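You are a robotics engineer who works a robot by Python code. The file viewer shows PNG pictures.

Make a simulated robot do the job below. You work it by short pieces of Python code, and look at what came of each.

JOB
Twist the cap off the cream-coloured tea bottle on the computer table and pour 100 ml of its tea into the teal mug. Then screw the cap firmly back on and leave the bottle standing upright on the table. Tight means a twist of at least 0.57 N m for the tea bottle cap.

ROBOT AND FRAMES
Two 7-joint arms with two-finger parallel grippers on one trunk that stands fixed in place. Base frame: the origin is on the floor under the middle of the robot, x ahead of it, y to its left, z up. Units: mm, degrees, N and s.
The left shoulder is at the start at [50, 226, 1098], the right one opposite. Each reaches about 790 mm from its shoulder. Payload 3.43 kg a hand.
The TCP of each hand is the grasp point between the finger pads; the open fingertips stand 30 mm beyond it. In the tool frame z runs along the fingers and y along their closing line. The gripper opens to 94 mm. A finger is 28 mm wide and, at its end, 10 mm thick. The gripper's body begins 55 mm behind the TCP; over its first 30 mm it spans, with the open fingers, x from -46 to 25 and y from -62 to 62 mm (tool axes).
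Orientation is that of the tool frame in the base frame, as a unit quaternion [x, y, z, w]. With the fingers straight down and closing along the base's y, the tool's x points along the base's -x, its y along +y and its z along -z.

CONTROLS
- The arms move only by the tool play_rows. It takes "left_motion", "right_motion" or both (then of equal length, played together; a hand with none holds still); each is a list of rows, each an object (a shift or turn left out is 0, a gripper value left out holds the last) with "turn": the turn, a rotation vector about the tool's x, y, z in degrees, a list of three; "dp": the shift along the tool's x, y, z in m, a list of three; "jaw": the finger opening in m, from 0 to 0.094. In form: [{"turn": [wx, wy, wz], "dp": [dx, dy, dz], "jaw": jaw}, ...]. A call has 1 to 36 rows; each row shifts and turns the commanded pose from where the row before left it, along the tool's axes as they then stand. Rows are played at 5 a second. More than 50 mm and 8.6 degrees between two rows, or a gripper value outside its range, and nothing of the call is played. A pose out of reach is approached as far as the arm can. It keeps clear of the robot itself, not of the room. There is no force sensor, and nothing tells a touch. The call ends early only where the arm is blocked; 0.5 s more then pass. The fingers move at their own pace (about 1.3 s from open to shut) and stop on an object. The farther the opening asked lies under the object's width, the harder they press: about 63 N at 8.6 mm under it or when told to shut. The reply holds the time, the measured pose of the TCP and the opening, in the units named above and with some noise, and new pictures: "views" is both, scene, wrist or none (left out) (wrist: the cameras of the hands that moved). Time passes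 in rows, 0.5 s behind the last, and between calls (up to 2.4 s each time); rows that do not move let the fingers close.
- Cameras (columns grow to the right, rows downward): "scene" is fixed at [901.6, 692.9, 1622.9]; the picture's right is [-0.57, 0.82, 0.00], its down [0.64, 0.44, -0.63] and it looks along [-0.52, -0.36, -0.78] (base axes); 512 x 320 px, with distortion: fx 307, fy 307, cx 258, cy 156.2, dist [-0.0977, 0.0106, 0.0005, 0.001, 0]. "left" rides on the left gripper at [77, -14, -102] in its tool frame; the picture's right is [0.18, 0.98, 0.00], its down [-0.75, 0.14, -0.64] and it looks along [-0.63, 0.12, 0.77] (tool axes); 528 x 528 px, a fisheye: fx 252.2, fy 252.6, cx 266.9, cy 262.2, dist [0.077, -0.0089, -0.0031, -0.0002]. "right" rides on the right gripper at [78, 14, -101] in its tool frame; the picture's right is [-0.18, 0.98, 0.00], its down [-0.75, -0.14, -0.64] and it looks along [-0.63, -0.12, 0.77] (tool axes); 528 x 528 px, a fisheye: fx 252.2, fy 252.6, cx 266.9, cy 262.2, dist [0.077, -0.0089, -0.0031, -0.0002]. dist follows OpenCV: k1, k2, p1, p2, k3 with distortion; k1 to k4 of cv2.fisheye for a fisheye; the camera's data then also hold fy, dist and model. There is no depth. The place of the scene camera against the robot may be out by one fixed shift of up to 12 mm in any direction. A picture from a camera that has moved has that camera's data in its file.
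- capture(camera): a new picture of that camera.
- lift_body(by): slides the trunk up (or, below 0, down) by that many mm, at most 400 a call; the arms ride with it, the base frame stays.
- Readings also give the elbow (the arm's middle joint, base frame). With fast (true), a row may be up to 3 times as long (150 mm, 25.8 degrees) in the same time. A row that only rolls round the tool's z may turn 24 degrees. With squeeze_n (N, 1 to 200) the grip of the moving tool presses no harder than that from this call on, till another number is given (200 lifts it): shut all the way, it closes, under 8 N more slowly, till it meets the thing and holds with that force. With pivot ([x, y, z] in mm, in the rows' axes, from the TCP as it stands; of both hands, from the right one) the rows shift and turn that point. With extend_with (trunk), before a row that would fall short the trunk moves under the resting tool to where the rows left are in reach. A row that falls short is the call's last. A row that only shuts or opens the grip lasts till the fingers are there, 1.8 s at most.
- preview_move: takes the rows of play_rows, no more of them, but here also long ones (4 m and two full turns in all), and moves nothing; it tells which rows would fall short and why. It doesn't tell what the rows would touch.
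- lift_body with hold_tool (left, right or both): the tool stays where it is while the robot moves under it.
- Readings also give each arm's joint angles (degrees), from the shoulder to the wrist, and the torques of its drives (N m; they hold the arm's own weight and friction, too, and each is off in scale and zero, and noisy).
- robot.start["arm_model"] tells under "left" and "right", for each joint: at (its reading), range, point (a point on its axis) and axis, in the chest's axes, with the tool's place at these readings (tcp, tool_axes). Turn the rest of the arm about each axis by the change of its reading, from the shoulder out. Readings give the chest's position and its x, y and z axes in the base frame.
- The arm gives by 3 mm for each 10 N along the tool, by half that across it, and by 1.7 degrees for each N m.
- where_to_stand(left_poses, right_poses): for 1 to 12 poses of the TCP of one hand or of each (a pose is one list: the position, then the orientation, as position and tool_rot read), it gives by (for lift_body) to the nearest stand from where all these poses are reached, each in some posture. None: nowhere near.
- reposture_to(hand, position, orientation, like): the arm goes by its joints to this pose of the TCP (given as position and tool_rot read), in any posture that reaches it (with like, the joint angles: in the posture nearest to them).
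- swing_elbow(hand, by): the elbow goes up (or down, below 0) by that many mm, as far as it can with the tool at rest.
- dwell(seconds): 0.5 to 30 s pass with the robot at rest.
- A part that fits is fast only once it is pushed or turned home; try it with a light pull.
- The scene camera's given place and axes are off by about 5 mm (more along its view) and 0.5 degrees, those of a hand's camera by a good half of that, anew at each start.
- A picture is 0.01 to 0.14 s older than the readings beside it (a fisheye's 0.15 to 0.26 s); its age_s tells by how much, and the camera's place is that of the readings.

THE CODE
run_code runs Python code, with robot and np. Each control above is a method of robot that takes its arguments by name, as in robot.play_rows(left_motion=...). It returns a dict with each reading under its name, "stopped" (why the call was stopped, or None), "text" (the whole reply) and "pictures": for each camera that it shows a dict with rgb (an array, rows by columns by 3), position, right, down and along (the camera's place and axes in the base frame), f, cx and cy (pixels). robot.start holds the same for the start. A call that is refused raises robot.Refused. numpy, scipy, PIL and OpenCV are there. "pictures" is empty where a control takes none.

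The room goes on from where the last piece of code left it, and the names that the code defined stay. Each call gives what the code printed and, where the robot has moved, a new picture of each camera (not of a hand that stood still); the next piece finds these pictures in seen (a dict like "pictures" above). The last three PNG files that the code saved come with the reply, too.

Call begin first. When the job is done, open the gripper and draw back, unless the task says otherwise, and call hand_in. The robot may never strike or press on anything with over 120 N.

Request:
begin()

```text
The code runs in /workdir/runs/start0.
t: 0.0
left_position: [239.5, 332.3, 1169.4]
left_tool_rot: [0.0, 1.0, 0.0, 0.0]
left_finger_gap: 93.9
left_joint angles: [22.8, 123.3, 16.4, 118.4, 139.1, -106.1, 33.8]
left_joint torques: [2.16, 6.85, 3.71, -3.89, 0.0, -0.06, 0.03]
left_elbow: [2.1, 474.3, 1262.9]
right_position: [342.8, 51.5, 1115.5]
right_tool_rot: [0.0, 1.0, 0.0, 0.0]
right_finger_gap: 93.9
right_joint angles: [112.4, 4.5, -75.2, 89.4, -66.9, 105.6, -88.9]
right_joint torques: [10.33, 2.05, 5.68, -2.79, -0.03, -0.1, 0.17]
right_elbow: [325.5, -229.2, 1218.7]
trunk travel left (down, up): [-125.0, 142.0]
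chest position: [0.7, 0.6, 1098.3]
chest axes: [[1.0, -0.0002, 0.0], [0.0002, 1.0, 0.0], [0.0, 0.0, 1.0]]
at 0 s; pictures: scene, right, left
```

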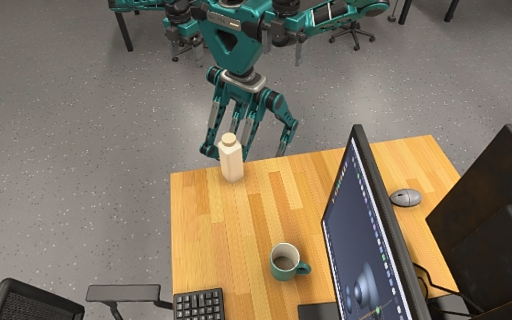

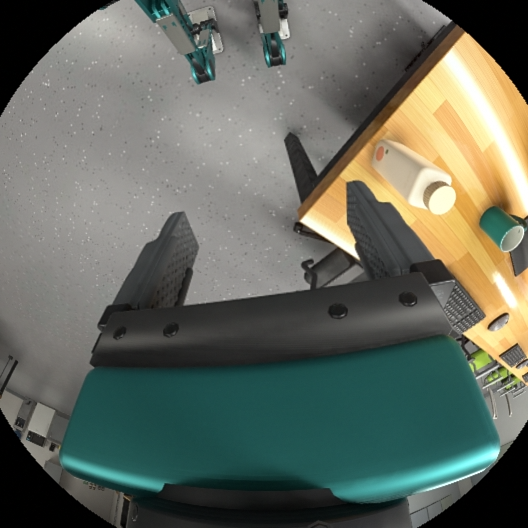

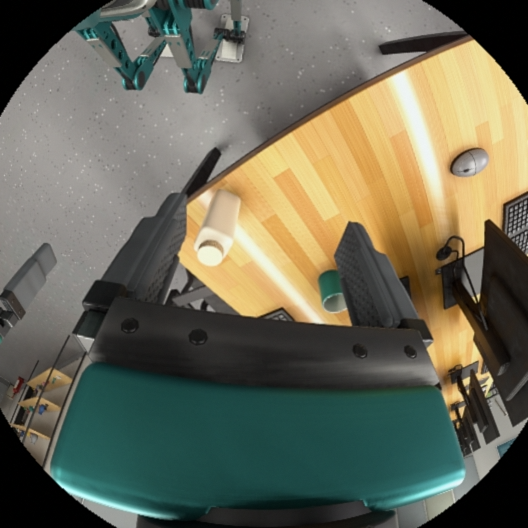

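```python
import json, pprint
def show(d, depth=0):
    for k,v in d.items():
        if isinstance(v,dict):
            print(' '*depth+str(k)); show(v,depth+2)
        elif isinstance(v,np.ndarray) and v.size>30:
            print(' '*depth+str(k), v.shape)
        else:
            print(' '*depth+str(k), v)
show(robot.start)
print([a for a in dir(robot) if not a.startswith('_')])
from PIL import Image
import cv2
P=robot.start['pictures']
Image.fromarray(P['scene']['rgb']).resize((1536,960),Image.LANCZOS).save('s.png')
Image.fromarray(P['left']['rgb']).resize((1056,1056),Image.LANCZOS).save('l.png')
Image.fromarray(P['right']['rgb']).resize((1056,1056),Image.LANCZOS).save('r.png')
```

```text
stopped None
text t: 0.0
left_position: [239.5, 332.3, 1169.4]
left_tool_rot: [0.0, 1.0, 0.0, 0.0]
left_finger_gap: 93.9
left_joint angles: [22.8, 123.3, 16.4, 118.4, 139.1, -106.1, 33.8]
left_joint torques: [2.16, 6.85, 3.71, -3.89, 0.0, -0.06, 0.03]
left_elbow: [2.1, 474.3, 1262.9]
right_position: [342.8, 51.5, 1115.5]
right_tool_rot: [0.0, 1.0, 0.0, 0.0]
right_finger_gap: 93.9
right_joint angles: [112.4, 4.5, -75.2, 89.4, -66.9, 105.6, -88.9]
right_joint torques: [10.33, 2.05, 5.68, -2.79, -0.03, -0.1, 0.17]
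right_elbow: [325.5, -229.2, 1218.7]
trunk travel left (down, up): [-125.0, 142.0]
chest position: [0.7, 0.6, 1098.3]
chest axes: [[1.0, -0.0002, 0.0], [0.0002, 1.0, 0.0], [0.0, 0.0, 1.0]]
t 0.0
left_position [239.5, 332.3, 1169.4]
left_tool_rot [0.0, 1.0, 0.0, 0.0]
left_finger_gap 93.9
left_joint angles [22.8, 123.3, 16.4, 118.4, 139.1, -106.1, 33.8]
left_joint torques [2.16, 6.85, 3.71, -3.89, 0.0, -0.06, 0.03]
left_elbow [2.1, 474.3, 1262.9]
right_position [342.8, 51.5, 1115.5]
right_tool_rot [0.0, 1.0, 0.0, 0.0]
right_finger_gap 93.9
right_joint angles [112.4, 4.5, -75.2, 89.4, -66.9, 105.6, -88.9]
right_joint torques [10.33, 2.05, 5.68, -2.79, -0.03, -0.1, 0.17]
right_elbow [325.5, -229.2, 1218.7]
trunk travel left (down, up) [-125.0, 142.0]
chest position [0.7, 0.6, 1098.3]
chest axes [[1.0, -0.0002, 0.0], [0.0002, 1.0, 0.0], [0.0, 0.0, 1.0]]
pictures
  scene
    position [ 901.6  692.9 1622.9]
    right [-0.5671  0.8236  0.    ]
    down [ 0.6399  0.4406 -0.6295]
    along [-0.5185 -0.357  -0.777 ]
    f 307.0
    cx 258.0
    cy 156.2
    fy 307.0
    dist [-0.0977  0.0106  0.0005  0.001   0.    ]
    model radial
    age_s 0.076
    rgb (320, 512, 3)
  right
    position [ 264.1   65.4 1216.5]
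    right [1.841e-01 9.829e-01 8.000e-04]
    down [ 0.7531 -0.1416  0.6424]
    along [ 0.6315 -0.1178 -0.7664]
    f 252.2
    cx 266.9
    cy 262.2
    fy 252.6
    dist [ 0.077  -0.0089 -0.0031 -0.0002]
    model fisheye
    age_s 0.257
    rgb (528, 528, 3)
  left
    position [ 161.7  318.1 1271.1]
    right [-0.1845  0.9828 -0.0018]
    down [0.7528 0.1426 0.6426]
    along [ 0.6318  0.1173 -0.7662]
    f 252.2
    cx 266.9
    cy 262.2
    fy 252.6
    dist [ 0.077  -0.0089 -0.0031 -0.0002]
    model fisheye
    age_s 0.254
    rgb (528, 528, 3)
arm_model
  left
    at [22.85, 123.32, 16.44, 118.38, 139.1, -106.14, 33.81]
    range [[-66.0, 170.0], [-23.0, 147.0], [-147.0, 147.0], [2.0, 144.0], [-164.0, 164.0], [-115.0, 115.0], [-172.0, 172.0]]
    point [[50.0, 161.2, 0.0], [50.0, 225.6, 0.0], [30.6, 301.8, 46.1], [1.0, 476.4, 165.6], [79.9, 439.3, 206.3], [239.5, 332.6, 262.1], [239.6, 332.6, 207.1]]
    axis [[0.0, -1.0, 0.0], [0.9216, 0.0, 0.3882], [0.2133, -0.8356, -0.5063], [0.5719, 0.5269, -0.6287], [-0.7983, 0.534, -0.2786], [-0.5559, -0.8312, -0.0002], [-0.0007, 0.0003, 1.0]]
    slides [False, False, False, False, False, False, False]
    tcp [239.7, 332.5, 72.1]
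    tool_axes [[-1.0, -0.0007, -0.0007], [-0.0007, 1.0, -0.0003], [0.0007, -0.0003, -1.0]]
  right
    at [112.44, 4.49, -75.17, 89.39, -66.9, 105.6, -88.95]
    range [[-66.0, 170.0], [-23.0, 147.0], [-147.0, 147.0], [2.0, 144.0], [-164.0, 164.0], [-115.0, 115.0], [-172.0, 172.0]]
    point [[50.0, -161.2, 0.0], [50.0, -225.6, 0.0], [134.0, -232.8, 34.7], [329.4, -230.2, 120.9], [346.1, -141.3, 153.8], [342.6, 51.1, 207.7], [342.5, 51.2, 152.7]]
    axis [[0.0, -1.0, 0.0], [0.3817, 0.0, -0.9243], [0.9215, -0.0784, 0.3805], [-0.3875, -0.2552, 0.8859], [-0.0179, 0.9628, 0.2695], [-0.9998, -0.0186, 0.0002], [-0.0002, 0.0006, -1.0]]
    slides [False, False, False, False, False, False, False]
    tcp [342.5, 51.3, 17.7]
    tool_axes [[-1.0, -0.0003, 0.0002], [-0.0003, 1.0, 0.0006], [-0.0002, 0.0006, -1.0]]
['Refused', 'start']
at 0 s; pictures: s.png, l.png, r.png
```

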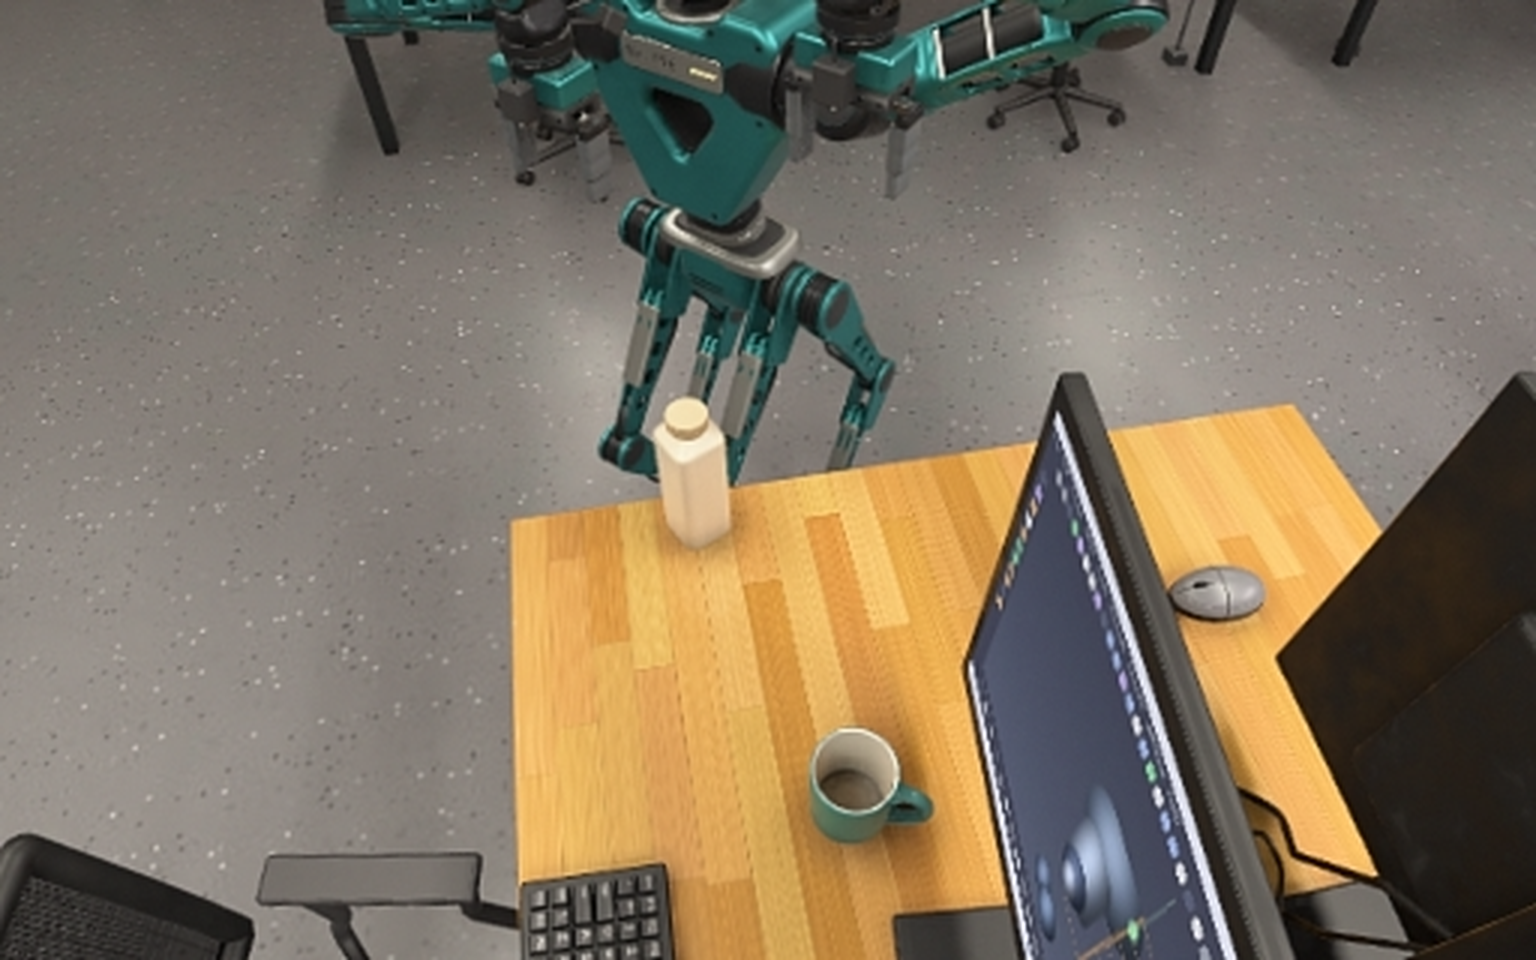

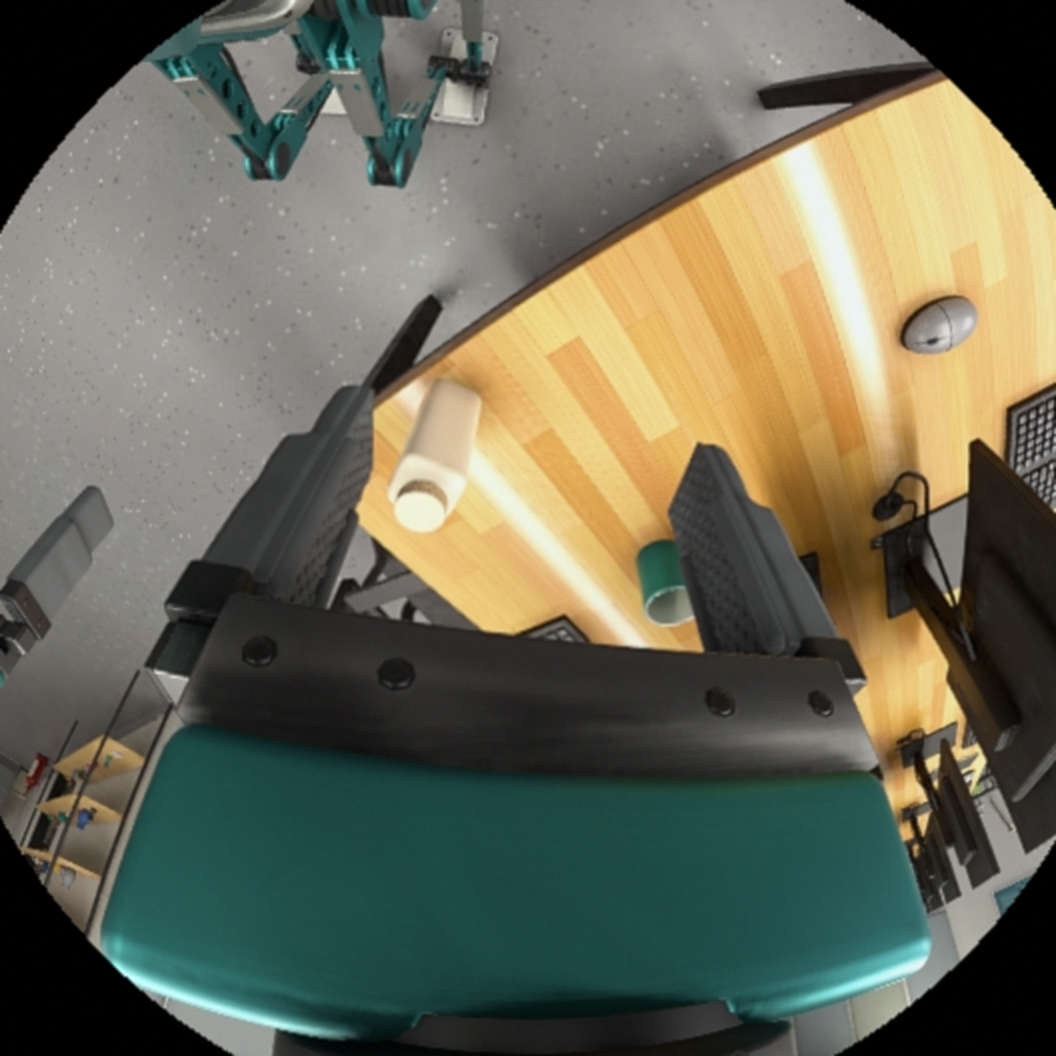

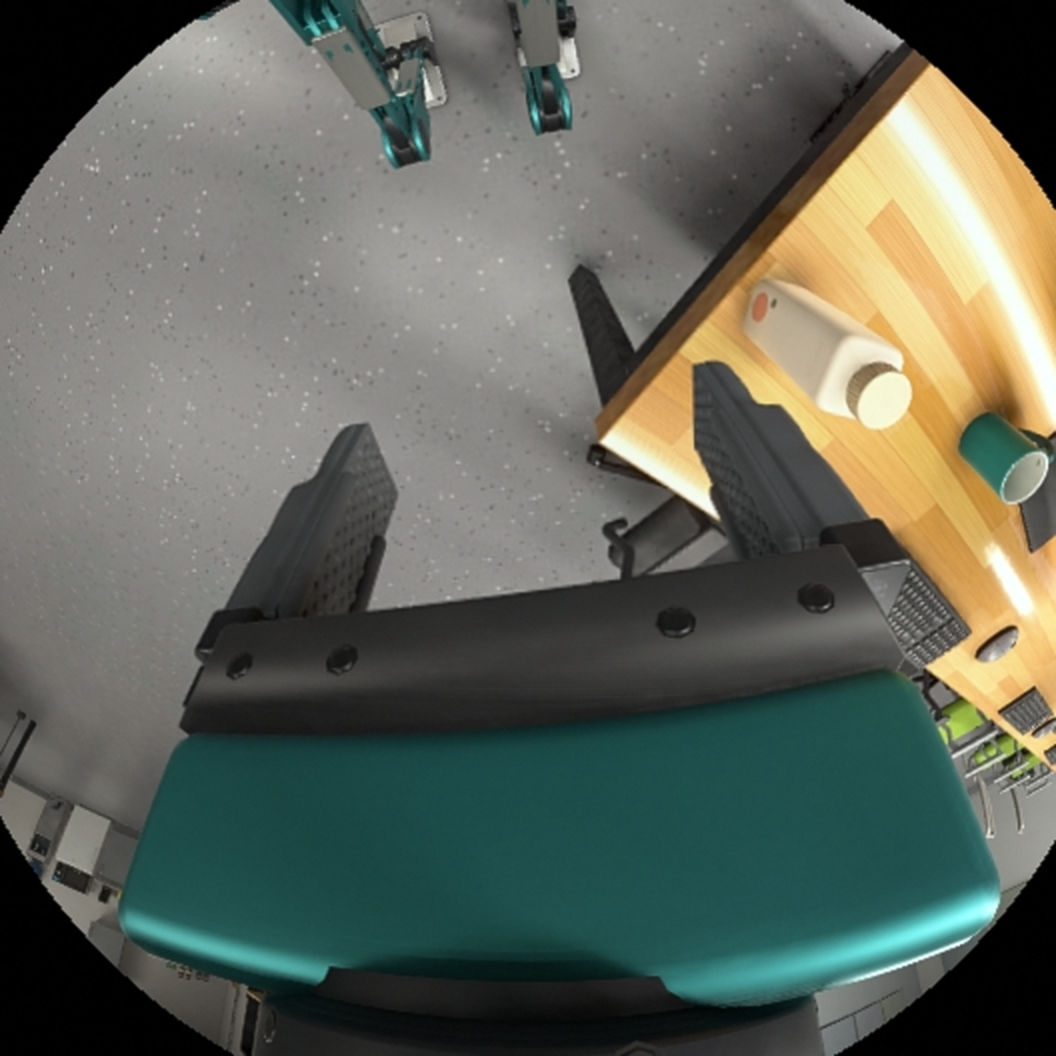

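```python
from scipy.spatial.transform import Rotation as Rot
from scipy.optimize import least_squares
np.set_printoptions(precision=2, suppress=True, linewidth=160)
def camR(c): 
    M=np.stack([np.array(c['right'],float),np.array(c['down'],float),np.array(c['along'],float)],1)
    U,S,Vt=np.linalg.svd(M); return U@Vt
def Kmat(c): return np.array([[c['f'],0,c['cx']],[0,c.get('fy',c['f']),c['cy']],[0,0,1.]])
def proj(c,X):
    X=np.atleast_2d(np.array(X,float)); p=(X-np.array(c['position']))@camR(c)
    d=np.array(c['dist'],float)
    if c['model']=='fisheye':
        r=np.hypot(p[:,0],p[:,1]); th=np.arctan2(r,p[:,2])
        td=th*(1+d[0]*th**2+d[1]*th**4+d[2]*th**6+d[3]*th**8)
        s=td/np.maximum(r,1e-9); x=p[:,0]*s; y=p[:,1]*s
    else:
        a=p[:,0]/p[:,2]; b=p[:,1]/p[:,2]; r2=a*a+b*b
        k=1+d[0]*r2+d[1]*r2**2+d[4]*r2**3
        x=a*k+2*d[2]*a*b+d[3]*(r2+2*a*a); y=b*k+d[2]*(r2+2*b*b)+2*d[3]*a*b
    return np.stack([c['f']*x+c['cx'],c.get('fy',c['f'])*y+c['cy']],1)
def ray(c,uv):
    uv=np.atleast_2d(np.array(uv,float)); d=np.array(c['dist'],float)
    x=(uv[:,0]-c['cx'])/c['f']; y=(uv[:,1]-c['cy'])/c.get('fy',c['f'])
    if c['model']=='fisheye':
        td=np.hypot(x,y); th=td.copy()
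        for i in range(30):
            f=th*(1+d[0]*th**2+d[1]*th**4+d[2]*th**6+d[3]*th**8)-td
            g=1+3*d[0]*th**2+5*d[1]*th**4+7*d[2]*th**6+9*d[3]*th**8
            th=th-f/g
        s=np.sin(th)/np.maximum(td,1e-9); v=np.stack([x*s,y*s,np.cos(th)],1)
    else:
        u=cv2.undistortPoints(uv.reshape(-1,1,2),Kmat(c),d).reshape(-1,2)
        v=np.c_[u,np.ones(len(u))]; v/=np.linalg.norm(v,axis=1)[:,None]
    return v@camR(c).T
def onz(c,uv,z):
    v=ray(c,uv); o=np.array(c['position'],float); t=(z-o[2])/v[:,2]; return o+v*t[:,None]
def tri(obs):
    A=np.zeros((3,3)); b=np.zeros(3)
    for c,uv in obs:
        v=ray(c,uv)[0]; M=np.eye(3)-np.outer(v,v); A+=M; b+=M@np.array(c['position'],float)
    X=np.linalg.solve(A,b)
    return X,[np.round(proj(c,X)[0]-np.array(uv),1).tolist() for c,uv in obs]
S0,L0,R0=P['scene'],P['left'],P['right']
def px(u,v,k): return ((u+.5)/k-.5,(v+.5)/k-.5)
print('cap top',tri([(S0,px(686,412,3)),(L0,px(420,510,2)),(R0,px(885,399,2))]))
print('mug rim',tri([(S0,px(855,770,3)),(R0,px(1024,477,2))]))
print('table corner',tri([(S0,px(511,520,3)),(R0,px(597,442,2))]))
print('mouse',tri([(S0,px(1217,592,3)),(L0,px(939,323,2))]))
print('wood1',tri([(S0,px(806,518,3)),(L0,px(549,355,2)),(R0,px(866,227,2))]))
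print('wood2',tri([(S0,px(839,513,3)),(L0,px(580,338,2)),(R0,px(891,200,2))]))
print('wood3',tri([(S0,px(907,625,3)),(L0,px(676,426,2)),(R0,px(987,281,2))]))
```

```text
cap top (array([432.13, 269.79, 942.84]), [[2.3, -0.3], [-0.6, -1.1], [-2.9, 4.6]])
mug rim (array([612.03, 586.49, 841.46]), [[2.6, -0.9], [-2.4, 1.7]])
table corner (array([554.14,  78.26, 743.55]), [[1.1, 0.2], [-1.2, 1.4]])
mouse (array([190.21, 802.33, 762.92]), [[1.0, -0.4], [-1.4, 0.2]])
wood1 (array([352.99, 366.73, 748.82]), [[1.7, -0.4], [-1.1, -1.0], [-1.0, 2.9]])
wood2 (array([326.27, 394.52, 750.04]), [[1.5, -0.3], [-1.2, -1.4], [-0.4, 3.0]])
wood3 (array([408.29, 534.48, 748.69]), [[2.0, -1.0], [-0.2, -0.8], [-2.0, 2.8]])
at 0 s; pictures: none, as the robot has not moved
```

```python
ZT=748
for n,uv in dict(corner1=(511,520),corner2=(1294,405),edge_a=(520,880),kb1=(522,884),kb2=(665,864),monbase1=(895,915),monbase2=(1005,907),botbase=(697,547),mugbase=(852,842),edge_b=(1385,528)).items():
    print(n,onz(S0,px(*uv,3),ZT))
print('mon low corner',tri([(S0,px(967,665,3)),(L0,px(975,440,2))]))
print('mon top corner',tri([(S0,px(1072,375,3)),(L0,px(975,440,2))]))
for z in (800,850,900,950): print(z,onz(S0,px(967,665,3),z), onz(S0,px(1020,958,3),z))
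for z in (1100,1150,1200,1250): print(z,onz(S0,px(1072,375,3),z),onz(S0,px(1270,958,3),z))
def crop(c,u0,v0,u1,v1,k,name):
    im=Image.fromarray(c['rgb'][v0:v1,u0:u1]); im=im.resize((im.width*k,im.height*k),Image.BICUBIC); im.save(name); return im
crop(S0,255,230,325,295,12,'a.png'); crop(S0,200,120,265,195,12,'b.png'); crop(R0,360,125,470,230,8,'c.png')
```

```text
corner1 [[557.64  77.46 748.  ]]
corner2 [[-168.7   800.33  748.  ]]
edge_a [[849.31 372.7  748.  ]]
kb1 [[850.86 376.67 748.  ]]
kb2 [[760.28 472.38 748.  ]]
monbase1 [[679.04 669.66 748.  ]]
monbase2 [[618.01 748.94 748.  ]]
botbase [[462.51 281.99 748.  ]]
mugbase [[645.12 603.29 748.  ]]
edge_b [[-26.76 951.4  748.  ]]
mon low corner (array([364.32, 679.96, 891.78]), [[40.8, -25.7], [-63.9, 23.0]])
mon top corner (array([ 240.45,  592.89, 1037.52]), [[7.5, -4.3], [-17.7, 1.5]])
800 [[449.53 611.87 800.  ]] [[664.65 774.56 800.  ]]
850 [[477.   616.79 850.  ]] [[679.04 769.6  850.  ]]
900 [[504.47 621.72 900.  ]] [[693.44 764.64 900.  ]]
950 [[531.94 626.64 950.  ]] [[707.84 759.67 950.  ]]
1100 [[ 335.93  594.14 1100.  ]] [[ 678.8   858.97 1100.  ]]
1150 [[ 390.02  603.58 1150.  ]] [[ 700.11  843.09 1150.  ]]
1200 [[ 444.11  613.02 1200.  ]] [[ 721.41  827.21 1200.  ]]
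1250 [[ 498.2   622.47 1250.  ]] [[ 742.71  811.33 1250.  ]]
at 0 s; pictures: a.png, b.png, c.png
```

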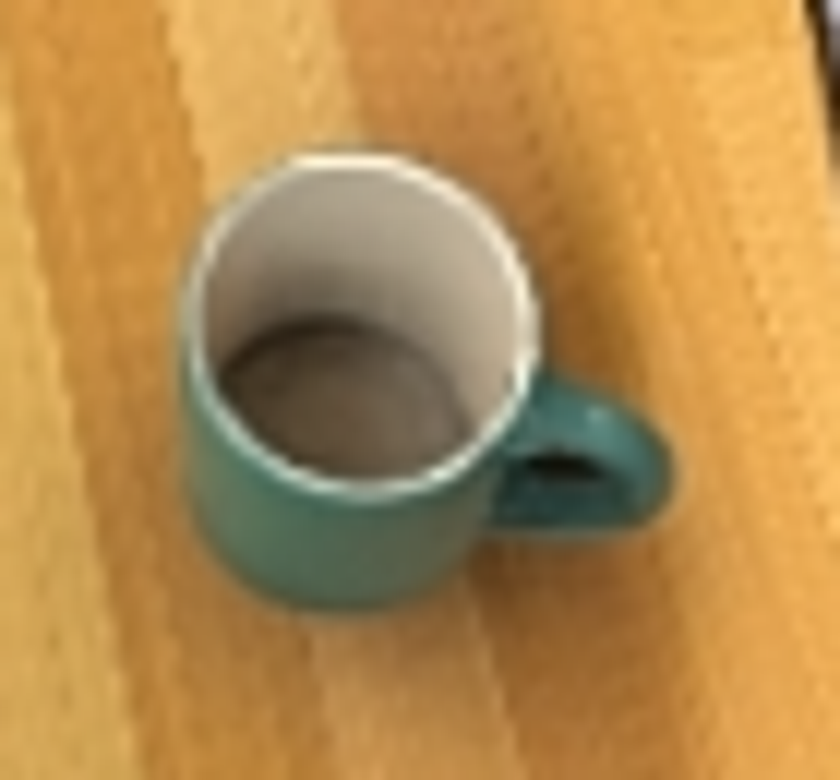

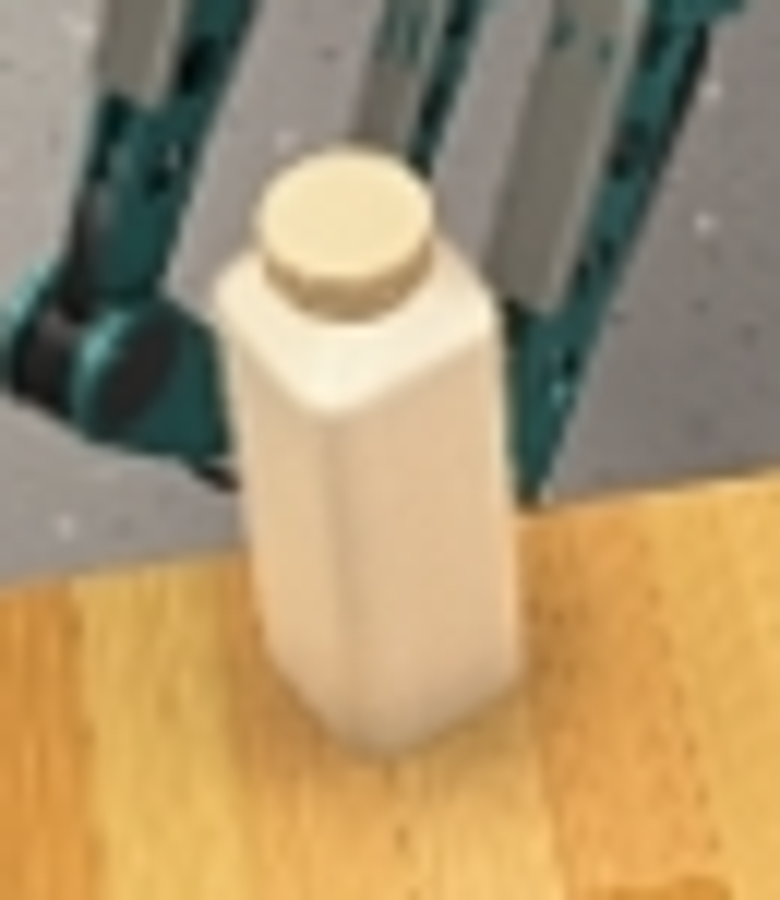

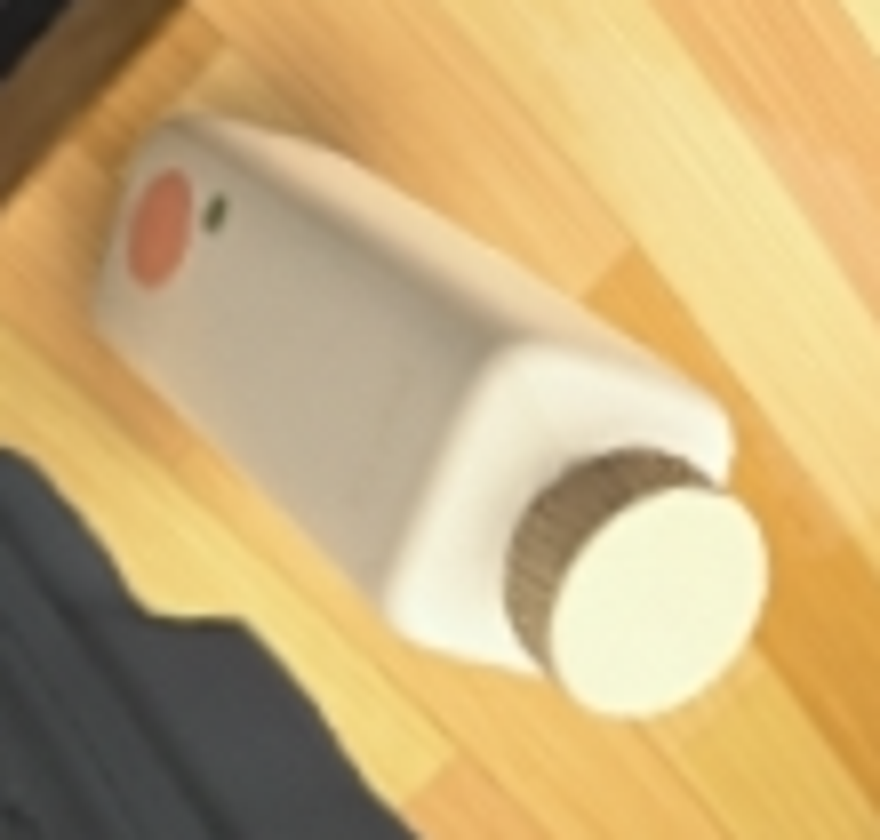

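```python
AM=robot.start['arm_model']
last=dict(robot.start)
def fk(side,q,chest=None):
    m=AM[side]; R=np.eye(3); t=np.zeros(3); pts=[]; axs=[]
    if chest is None: chest=np.array(last['chest position'],float)
    for i in range(7):
        p=np.array(m['point'][i],float); a=np.array(m['axis'][i],float); a/=np.linalg.norm(a)
        pts.append(R@p+t+chest); axs.append(R@a)
        Ri=Rot.from_rotvec(a*np.radians(q[i]-m['at'][i])).as_matrix()
        t=t+R@(p-Ri@p); R=R@Ri
    T=np.array(m['tool_axes'],float).T
    return R@np.array(m['tcp'],float)+t+chest, Rot.from_matrix(R@T), np.array(pts), np.array(axs)
def ik(side,p,r,q0,chest=None,w=0.02):
    rg=np.array(AM[side]['range'],float)
    def f(q):
        a,b,_,_=fk(side,q,chest)
        return np.r_[a-p,(b*r.inv()).as_rotvec()*300,w*(q-q0)]
    s=least_squares(f,np.clip(q0,rg[:,0]+3.1,rg[:,1]-3.1),bounds=(rg[:,0]+3,rg[:,1]-3))
    return s.x,np.linalg.norm(s.fun[:6])
def meas(side,r=None):
    r=r or last
    return np.array(r[side+'_position'],float),Rot.from_quat(r[side+'_tool_rot'])
cmd={s:meas(s) for s in ('left','right')}
def upd(r,quiet=False):
    global last
    last.update({k:v for k,v in r.items() if k!='pictures'})
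    if r.get('stopped'): print('STOPPED:',r['stopped']); print(r['text'])
    return r
def status(sides=('left','right')):
    for s in sides:
        p,r=meas(s); dp=p-cmd[s][0]; dr=np.degrees((r*cmd[s][1].inv()).as_rotvec())
        print(s,'p',p,'err',dp,dr,'gap',last[s+'_finger_gap'],'\n   q',last[s+'_joint angles'],'tq',last[s+'_joint torques'],'elb',last[s+'_elbow'])
    print('t',last['t'],'chest',last['chest position'])
def frame(z,x):
    z=np.array(z,float); z/=np.linalg.norm(z); x=np.array(x,float); x=x-z*(x@z); x/=np.linalg.norm(x)
    return Rot.from_matrix(np.stack([x,np.cross(z,x),z],1))
def interp(a,b,step=25,astep=6,n=None):
    (p0,r0),(p1,r1)=a,b; p0=np.array(p0,float); p1=np.array(p1,float)
    rv=(r0.inv()*r1).as_rotvec()
    if n is None: n=max(1,int(np.ceil(max(np.linalg.norm(p1-p0)/step,np.degrees(np.linalg.norm(rv))/astep))))
    return [(p0+(p1-p0)*k/n,r0*Rot.from_rotvec(rv*k/n)) for k in range(1,n+1)]
def torows(start,poses,jaw=None):
    rows=[]; p,r=start
    for p1,r1 in poses:
        row={'dp':(r.inv().apply(p1-p)/1000).tolist(),'turn':np.degrees((r.inv()*r1).as_rotvec()).tolist()}
        if jaw is not None: row['jaw']=jaw/1000
        rows.append(row); p,r=p1,r1
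    return rows
def play(side,poses,jaw=None,views=None,**kw):
    out=None
    for i in range(0,len(poses),36):
        ch=poses[i:i+36]
        a={side+'_motion':torows(cmd[side],ch,jaw)}; a.update(kw)
        if views and i+36>=len(poses): a['views']=views
        out=upd(robot.play_rows(**a))
        if out.get('stopped'):
            cmd[side]=meas(side); return out
        cmd[side]=ch[-1]
    return out
def goto(side,p,r=None,step=25,astep=6,**kw):
    r=cmd[side][1] if r is None else r
    return play(side,interp(cmd[side],(np.array(p,float),r),step,astep),**kw)
def prev(side,poses):
    r=robot.preview_move(**{side+'_motion':torows(cmd[side],poses)}); print(r['text']); return r
def snap(cam):
    r=robot.capture(camera=cam); upd(r); return r['pictures'][cam]
for s in ('left','right'): print(fk(s,last[s+'_joint angles'])[0])
r=prev('left',[(np.array([340,332,1120.]),cmd['left'][1])])
```

```text
[ 240.54  333.07 1170.  ]
[ 343.27   51.8  1115.65]
every row is in reach
at 0 s; pictures: scene
```

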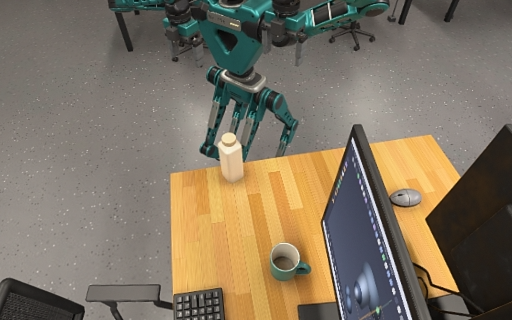

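```python
DOWN=Rot.from_quat([0,1,0,0])
def Rz(a): return Rot.from_euler('z',a,degrees=True)
views=[]
def keep(cam,tag=''):
    upd(robot.dwell(seconds=0.5))
    c=snap(cam); c['tag']=tag; c['cam']=cam
    if cam!='scene': c['tcp']=meas(cam); c['q']=list(last[cam+'_joint angles'])
    views.append(c); return c
goto('left',[340,300,1060],DOWN); status(['left'])
v1=keep('left','bottle1')
Image.fromarray(v1['rgb']).resize((1056,1056),Image.LANCZOS).save('a.png')
```

```text
left p [ 339.3  300.3 1060.6] err [-0.7  0.3  0.6] [0. 0. 0.] gap 93.9 
   q [-7.3, 129.2, 20.0, 119.3, 128.9, -79.5, 35.3] tq [6.56, 5.96, 4.2, -3.27, -0.1, 0.03, 0.04] elb [92.4, 458.0, 1291.5]
t 1.9 chest [0.6, 0.5, 1098.3]
at 2 s; pictures: scene, left, a.png
```

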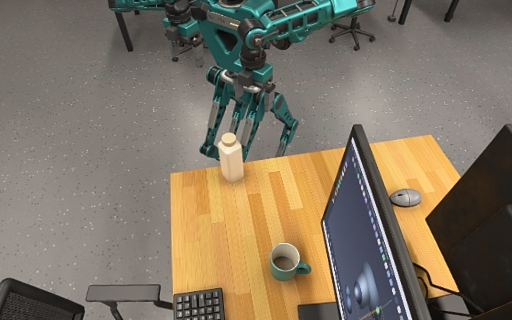

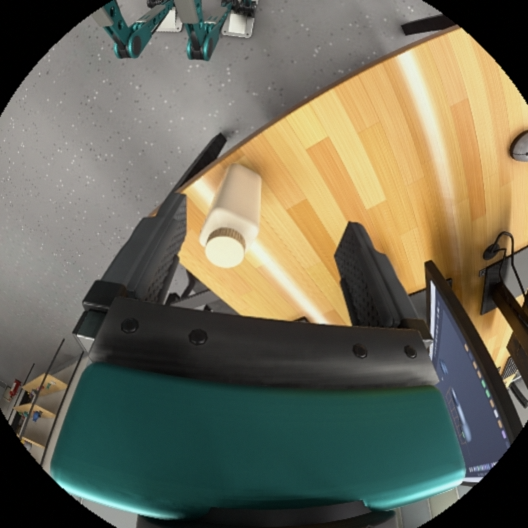

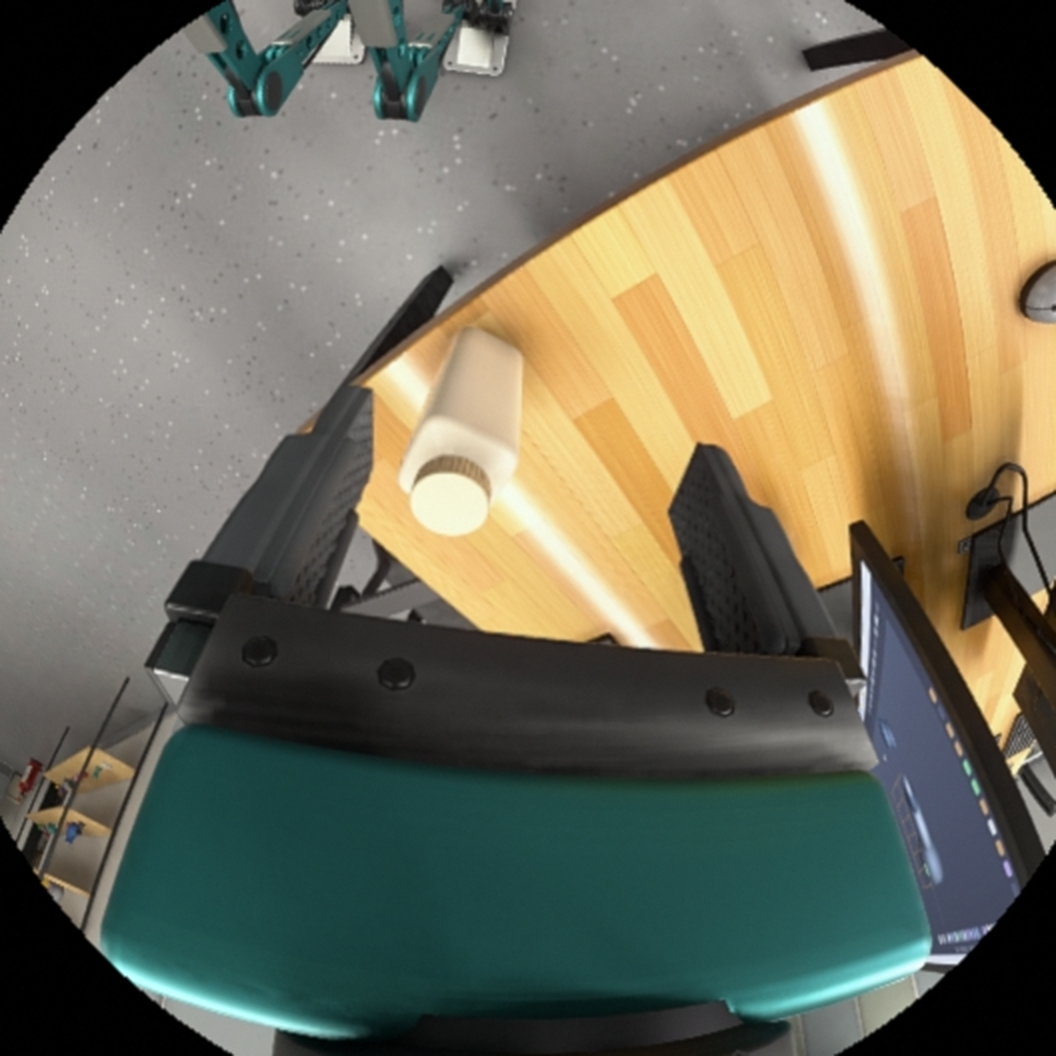

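```python
print('mon low corner',tri([(S0,px(967,665,3)),(v1,px(850,524,2))]))
print('mon top corner',tri([(S0,px(1063,374,3)),(v1,px(1030,972,2))]))
print('cap top',tri([(v1,px(450,502,2)),(L0,px(420,510,2)),(R0,px(885,399,2))]))
print('wood1',tri([(v1,px(612,298,2)),(L0,px(549,355,2)),(R0,px(866,227,2))]))
print('wood3',tri([(v1,px(772,399,2)),(L0,px(676,426,2)),(R0,px(987,281,2))]))
goto('left',[420,290,1010],Rz(-30)*DOWN); status(['left'])
v2=keep('left','bottle2')
Image.fromarray(v2['rgb']).resize((1056,1056),Image.LANCZOS).save('a.png')
```

```text
mon low corner (array([471.41, 617.76, 843.46]), [[0.8, -0.2], [-1.3, 0.3]])
mon top corner (array([ 479.3 ,  610.57, 1221.5 ]), [[-2.8, 2.7], [5.0, 1.6]])
cap top (array([427.4 , 271.84, 948.54]), [[-0.4, -3.0], [0.1, -1.0], [1.2, 3.4]])
wood1 (array([351.68, 367.97, 752.21]), [[0.7, -1.9], [-0.4, -0.9], [0.5, 2.5]])
wood3 (array([402.64, 531.2 , 760.67]), [[-1.0, -1.8], [0.5, -0.6], [1.0, 2.0]])
left p [ 421.1  290.5 1011. ] err [1.1 0.5 1. ] [ 0.    0.   -0.27] gap 93.9 
   q [-30.7, 134.0, 30.1, 106.5, 124.1, -72.8, 4.2] tq [9.96, 4.7, 4.58, -2.98, -0.11, 0.05, 0.08] elb [177.1, 433.5, 1277.0]
t 3.9 chest [0.5, 0.7, 1098.3]
at 4 s; pictures: scene, left, a.png
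```

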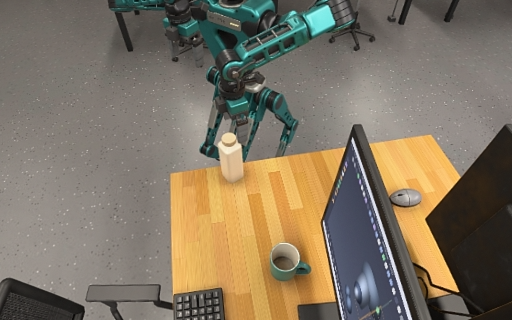

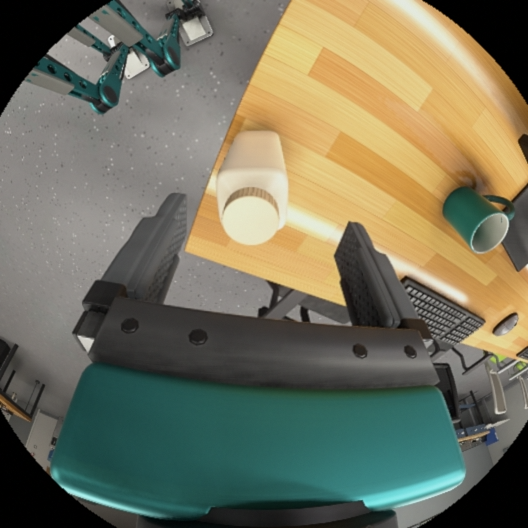

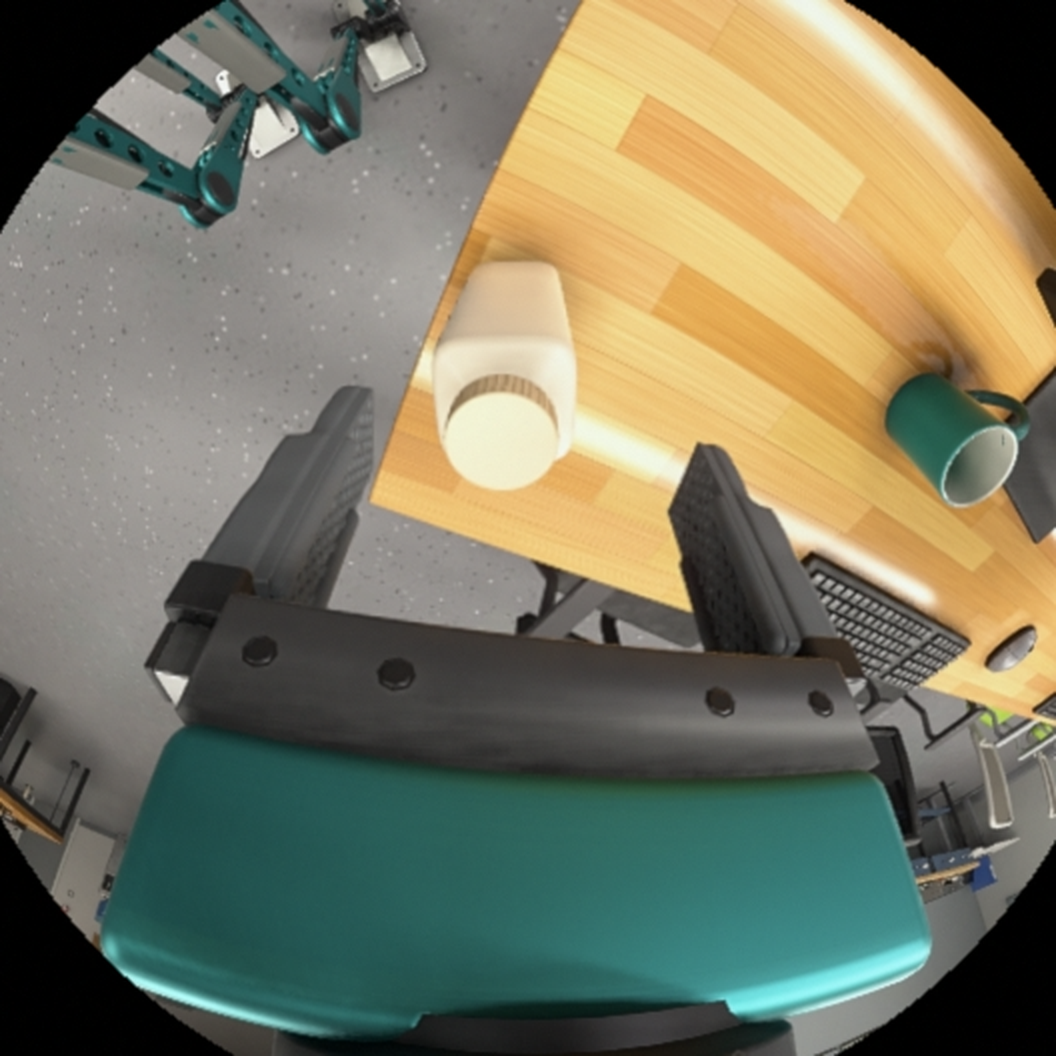

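```python
goto('left',[440,330,1030],Rz(10)*DOWN)
v3=keep('left','mid')
goto('left',[510,440,1000],Rz(45)*DOWN); status(['left'])
v4=keep('left','mug1')
Image.fromarray(v4['rgb']).resize((1056,1056),Image.LANCZOS).save('a.png')
u=proj(v4,[612,586,830])[0].astype(int); crop(v4,u[0]-60,u[1]-60,u[0]+60,u[1]+60,8,'b.png')
```

```text
left p [ 507.9  440.1 1003. ] err [-2.1  0.1  3. ] [ 0.26 -0.02  0.18] gap 93.9 
   q [-44.5, 135.4, 25.0, 69.3, 129.6, -77.6, 47.2] tq [12.59, 5.89, 4.05, -3.45, -0.1, 0.06, 0.09] elb [216.8, 432.7, 1245.0]
t 8.2 chest [0.5, 0.4, 1098.0]
at 9 s; pictures: scene, left, a.png, b.png
```

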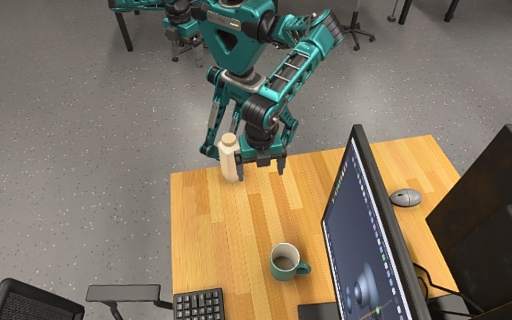

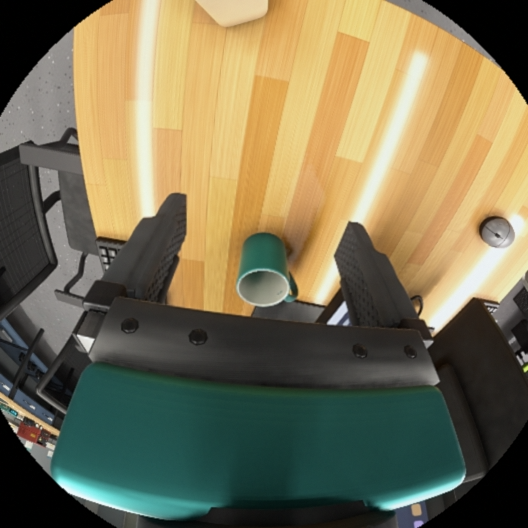

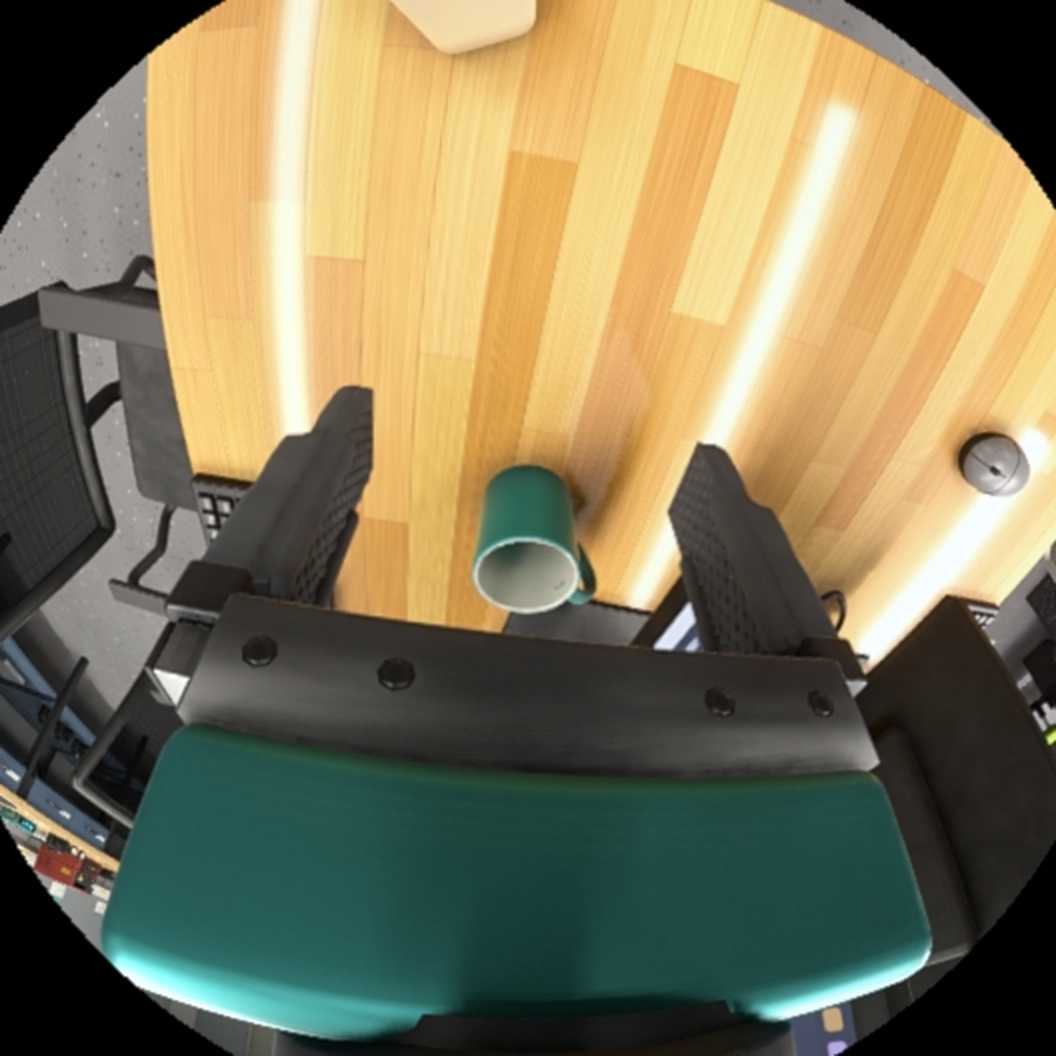

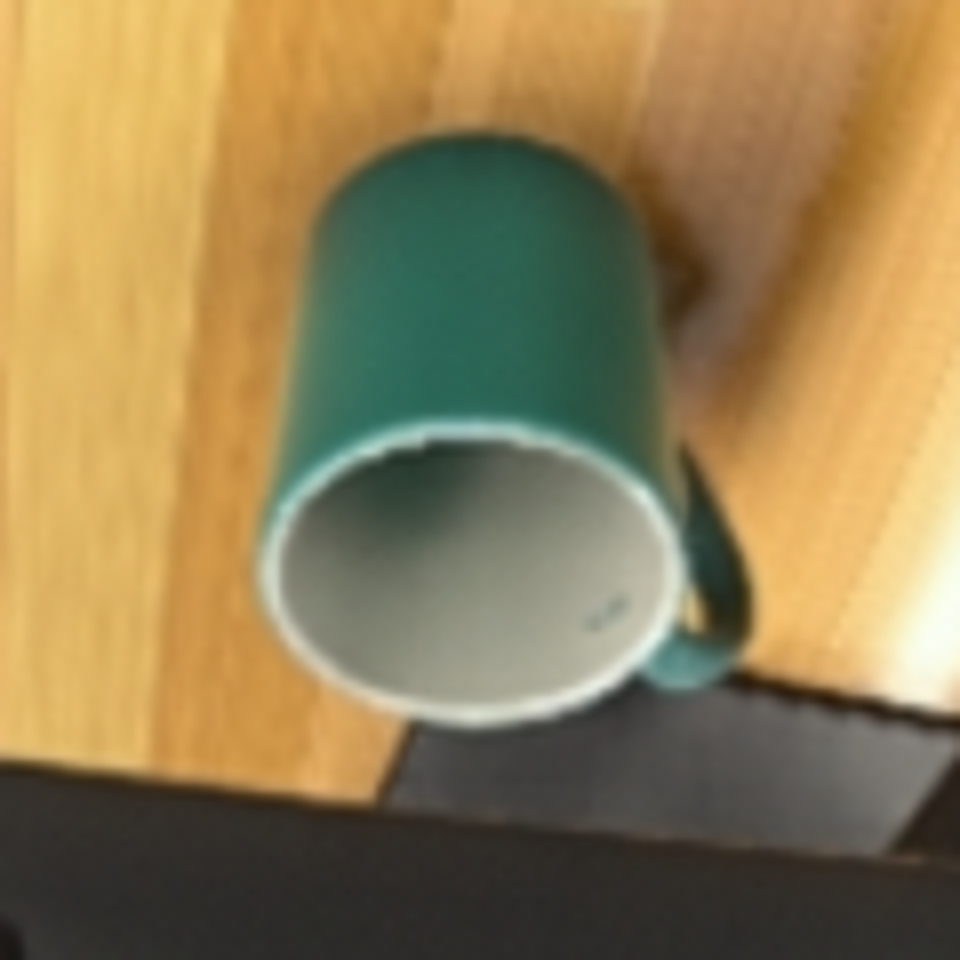

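```python
def U(a): return np.array([np.cos(np.radians(a)),np.sin(np.radians(a)),0])
Z=np.array([0,0,1.])
def side(az,tilt=0):
    t=np.radians(tilt); return frame(U(az)*np.cos(t)-Z*np.sin(t), Z*np.cos(t)+U(az)*np.sin(t))
rng=np.random.default_rng(0)
def sols(s,p,r,n=25,chest=None):
    rg=np.array(AM[s]['range'],float); out=[]
    for i in range(n):
        q,e=ik(s,np.array(p,float),r,rng.uniform(rg[:,0],rg[:,1]),chest,w=0.003)
        if e<1: out.append(q)
    out.sort(key=lambda q:fk(s,q,chest)[2][3][2])
    for q in out: print(np.round(q),'elb',np.round(fk(s,q,chest)[2][3]))
    return out
print('grasp'); a=sols('left',[430,270,845],side(-22))
print('pour90'); a=sols('left',[555,504,885],side(55,90))
print('pour60'); a=sols('left',[555,504,850],side(55,60))
```

```text
grasp
[-18.   5.  20. 118. -94.  39. -72.] elb [-26. 259. 805.]
[  -4.  -20.   41.  118. -107.   68.  -78.] elb [ 47. 135. 808.]
[ -4. -20.  41. 118.  73. -68. 102.] elb [ 47. 135. 808.]
[-23.  25.   8. 118. -79.  18. -74.] elb [-40. 357. 839.]
[ -25.   38.    0.  118.  -34.    6. -112.] elb [-30. 414. 872.]
[-25.  39.  -0. 118. 150.  -6.  64.] elb [-30. 416. 874.]
[-25.  40.  -1. 118. 161.  -5.  54.] elb [-28. 420. 877.]
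[ -25.   40.   -1.  118.  -16.    5. -129.] elb [-28. 421. 878.]
[ -25.   40.   -1.  118.  -12.    5. -133.] elb [-28. 422. 879.]
[ -24.   42.   -2.  118.    9.    5. -153.] elb [-25. 428. 883.]
[ -24.   43.   -3.  118. -161.   -5.   18.] elb [-24. 432. 886.]
[-24.  46.  -6. 118.  50.   7. 169.] elb [-17. 445. 897.]
[ 11.  75. -59. 118. -86. -40. -37.] elb [  79.  515. 1007.]
[ 26.  77. -76. 118. -84. -44. -36.] elb [  95.  517. 1020.]
[  71.   74. -127.  118.  -79.  -55.  -34.] elb [ 140.  514. 1055.]
[  82.   71. -140.  118.  103.   60.  147.] elb [ 158.  510. 1067.]
pour90
[  65.   33.   -7.   39. -159.  107.   33.] elb [ 291.  391. 1009.]
[  80.   47.  -70.   39. -104.   93.   46.] elb [ 268.  437. 1067.]
[ 83.  10.  79.  39. 104.  93.   7.] elb [ 345.  297. 1067.]
[  83.   48.  -77.   40.   81.  -91. -134.] elb [ 268.  439. 1074.]
[ 86.  48. -86.  39. -92.  88.  46.] elb [ 268.  439. 1084.]
[89.  9. 93. 39. 89. 87.  6.] elb [ 347.  296. 1089.]
[  94.   48. -107.   39.  -78.   83.   46.] elb [ 270.  438. 1106.]
[  95.   47. -112.   40.  106.  -82. -135.] elb [ 270.  437. 1112.]
[ 95.  11. 111.  39.  69.  80.   7.] elb [ 345.  302. 1118.]
[ 98.  12. 118.  39.  62.  78.   8.] elb [ 343.  306. 1127.]
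[105.  18. 144.  39.  32.  70.  16.] elb [ 330.  333. 1157.]
pour60
[ 42.  13.  22.  75. 161.  91.  24.] elb [262. 304. 893.]
[ 46.   6.  33.  75. 149.  87.  16.] elb [280. 267. 902.]
[  39.   32.   -3.   75.    7.  -93. -137.] elb [228. 386. 909.]
[  40.   39.  -13.   75.   16.  -92. -130.] elb [219. 413. 927.]
[ 56.  -5.  53.  75. 132.  78.   4.] elb [310. 215. 938.]
[  45.   49.  -31.   75. -150.   87.   60.] elb [211. 448. 964.]
[ 70. -12.  75.  75. 114.  65.  -5.] elb [335. 183. 999.]
[  63.   58.  -65.   75. -132.   78.   72.] elb [ 210.  476. 1027.]
[ 79. -13.  89.  75. 104.  56.  -8.] elb [ 345.  177. 1040.]
[ 86. -12. 100.  75.  96.  49. -10.] elb [ 351.  180. 1074.]
[ 88. -12. 103.  75.  93.  47. -10.] elb [ 352.  182. 1084.]
[  87.   60. -101.   75. -118.   68.   79.] elb [ 219.  479. 1085.]
[  95.   59. -114.   75. -114.   64.   81.] elb [ 224.  476. 1104.]
[  97.   58. -117.   75.   68.  -63.  -98.] elb [ 226.  475. 1109.]
[111.   4. 144.  75.  36.  20.  12.] elb [ 338.  257. 1193.]
[-61. 141.  14.  75.  97. -39. -94.] elb [ 268.  416. 1196.]
at 9 s; pictures: none, as the robot has not moved
```

```python
goto('left',[440,370,1080],Rz(30)*DOWN)
goto('left',[300,380,1120],Rz(10)*DOWN); status(['left'])
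pt=np.array([380,380,1080.]); rt=side(20,50)
a=sols('left',pt,rt)
```

```text
left p [ 299.8  380.3 1116.9] err [-0.2  0.3 -3.1] [-0.23 -0.02 -0.02] gap 93.9 
   q [10.7, 113.2, 17.0, 113.3, 123.4, -104.5, 39.0] tq [3.97, 9.23, 5.08, -3.2, 0.07, 0.06, 0.02] elb [46.9, 500.9, 1222.2]
t 12.1 chest [0.2, 0.0, 1097.6]
[  38.   71.    1.  133. -113.  112.   54.] elb [ 127.  513. 1033.]
[  63.   88.  -32.  133. -105.   95.   60.] elb [  77.  529. 1103.]
[  98.   89.  -68.  133. -104.   94.   60.] elb [  73.  529. 1109.]
[ 111.   89.  -80.  133. -104.   94.   60.] elb [  73.  529. 1110.]
[ 113.   89.  -82.  133.   76.  -94. -120.] elb [  73.  529. 1110.]
[ 116.   89.  -85.  133. -104.   94.   60.] elb [  72.  529. 1110.]
[ 119.   89.  -88.  133.   76.  -94. -120.] elb [  72.  529. 1111.]
[ 132.   89. -102.  133. -104.   93.   60.] elb [  72.  529. 1112.]
[ 160.   89. -130.  133.   76.  -93. -120.] elb [  70.  529. 1115.]
[  19.   96.    9.  133. -102.   87.   62.] elb [  57.  527. 1138.]
[  23.  113.   -3.  133.   85.  -70. -116.] elb [  23.  505. 1214.]
[  22.  119.   -5.  133.   87.  -64. -115.] elb [  14.  491. 1242.]
[ 21. 122.  -6. 133. -92.  61.  65.] elb [  11.  484. 1254.]
[ 19. 132.  -9. 133. -88.  51.  65.] elb [   3.  453. 1294.]
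[ 16. 144. -13. 133. -82.  38.  63.] elb [   1.  408. 1337.]
[ 16. 144. -13. 133. -82.  38.  63.] elb [   1.  408. 1337.]
[ 16. 144. -13. 133. -82.  38.  63.] elb [   1.  408. 1337.]
[ 16. 144. -13. 133. -82.  38.  63.] elb [   1.  408. 1337.]
[ 16. 144. -13. 133. -82.  38.  63.] elb [   1.  408. 1337.]
at 12 s; pictures: scene, left
```

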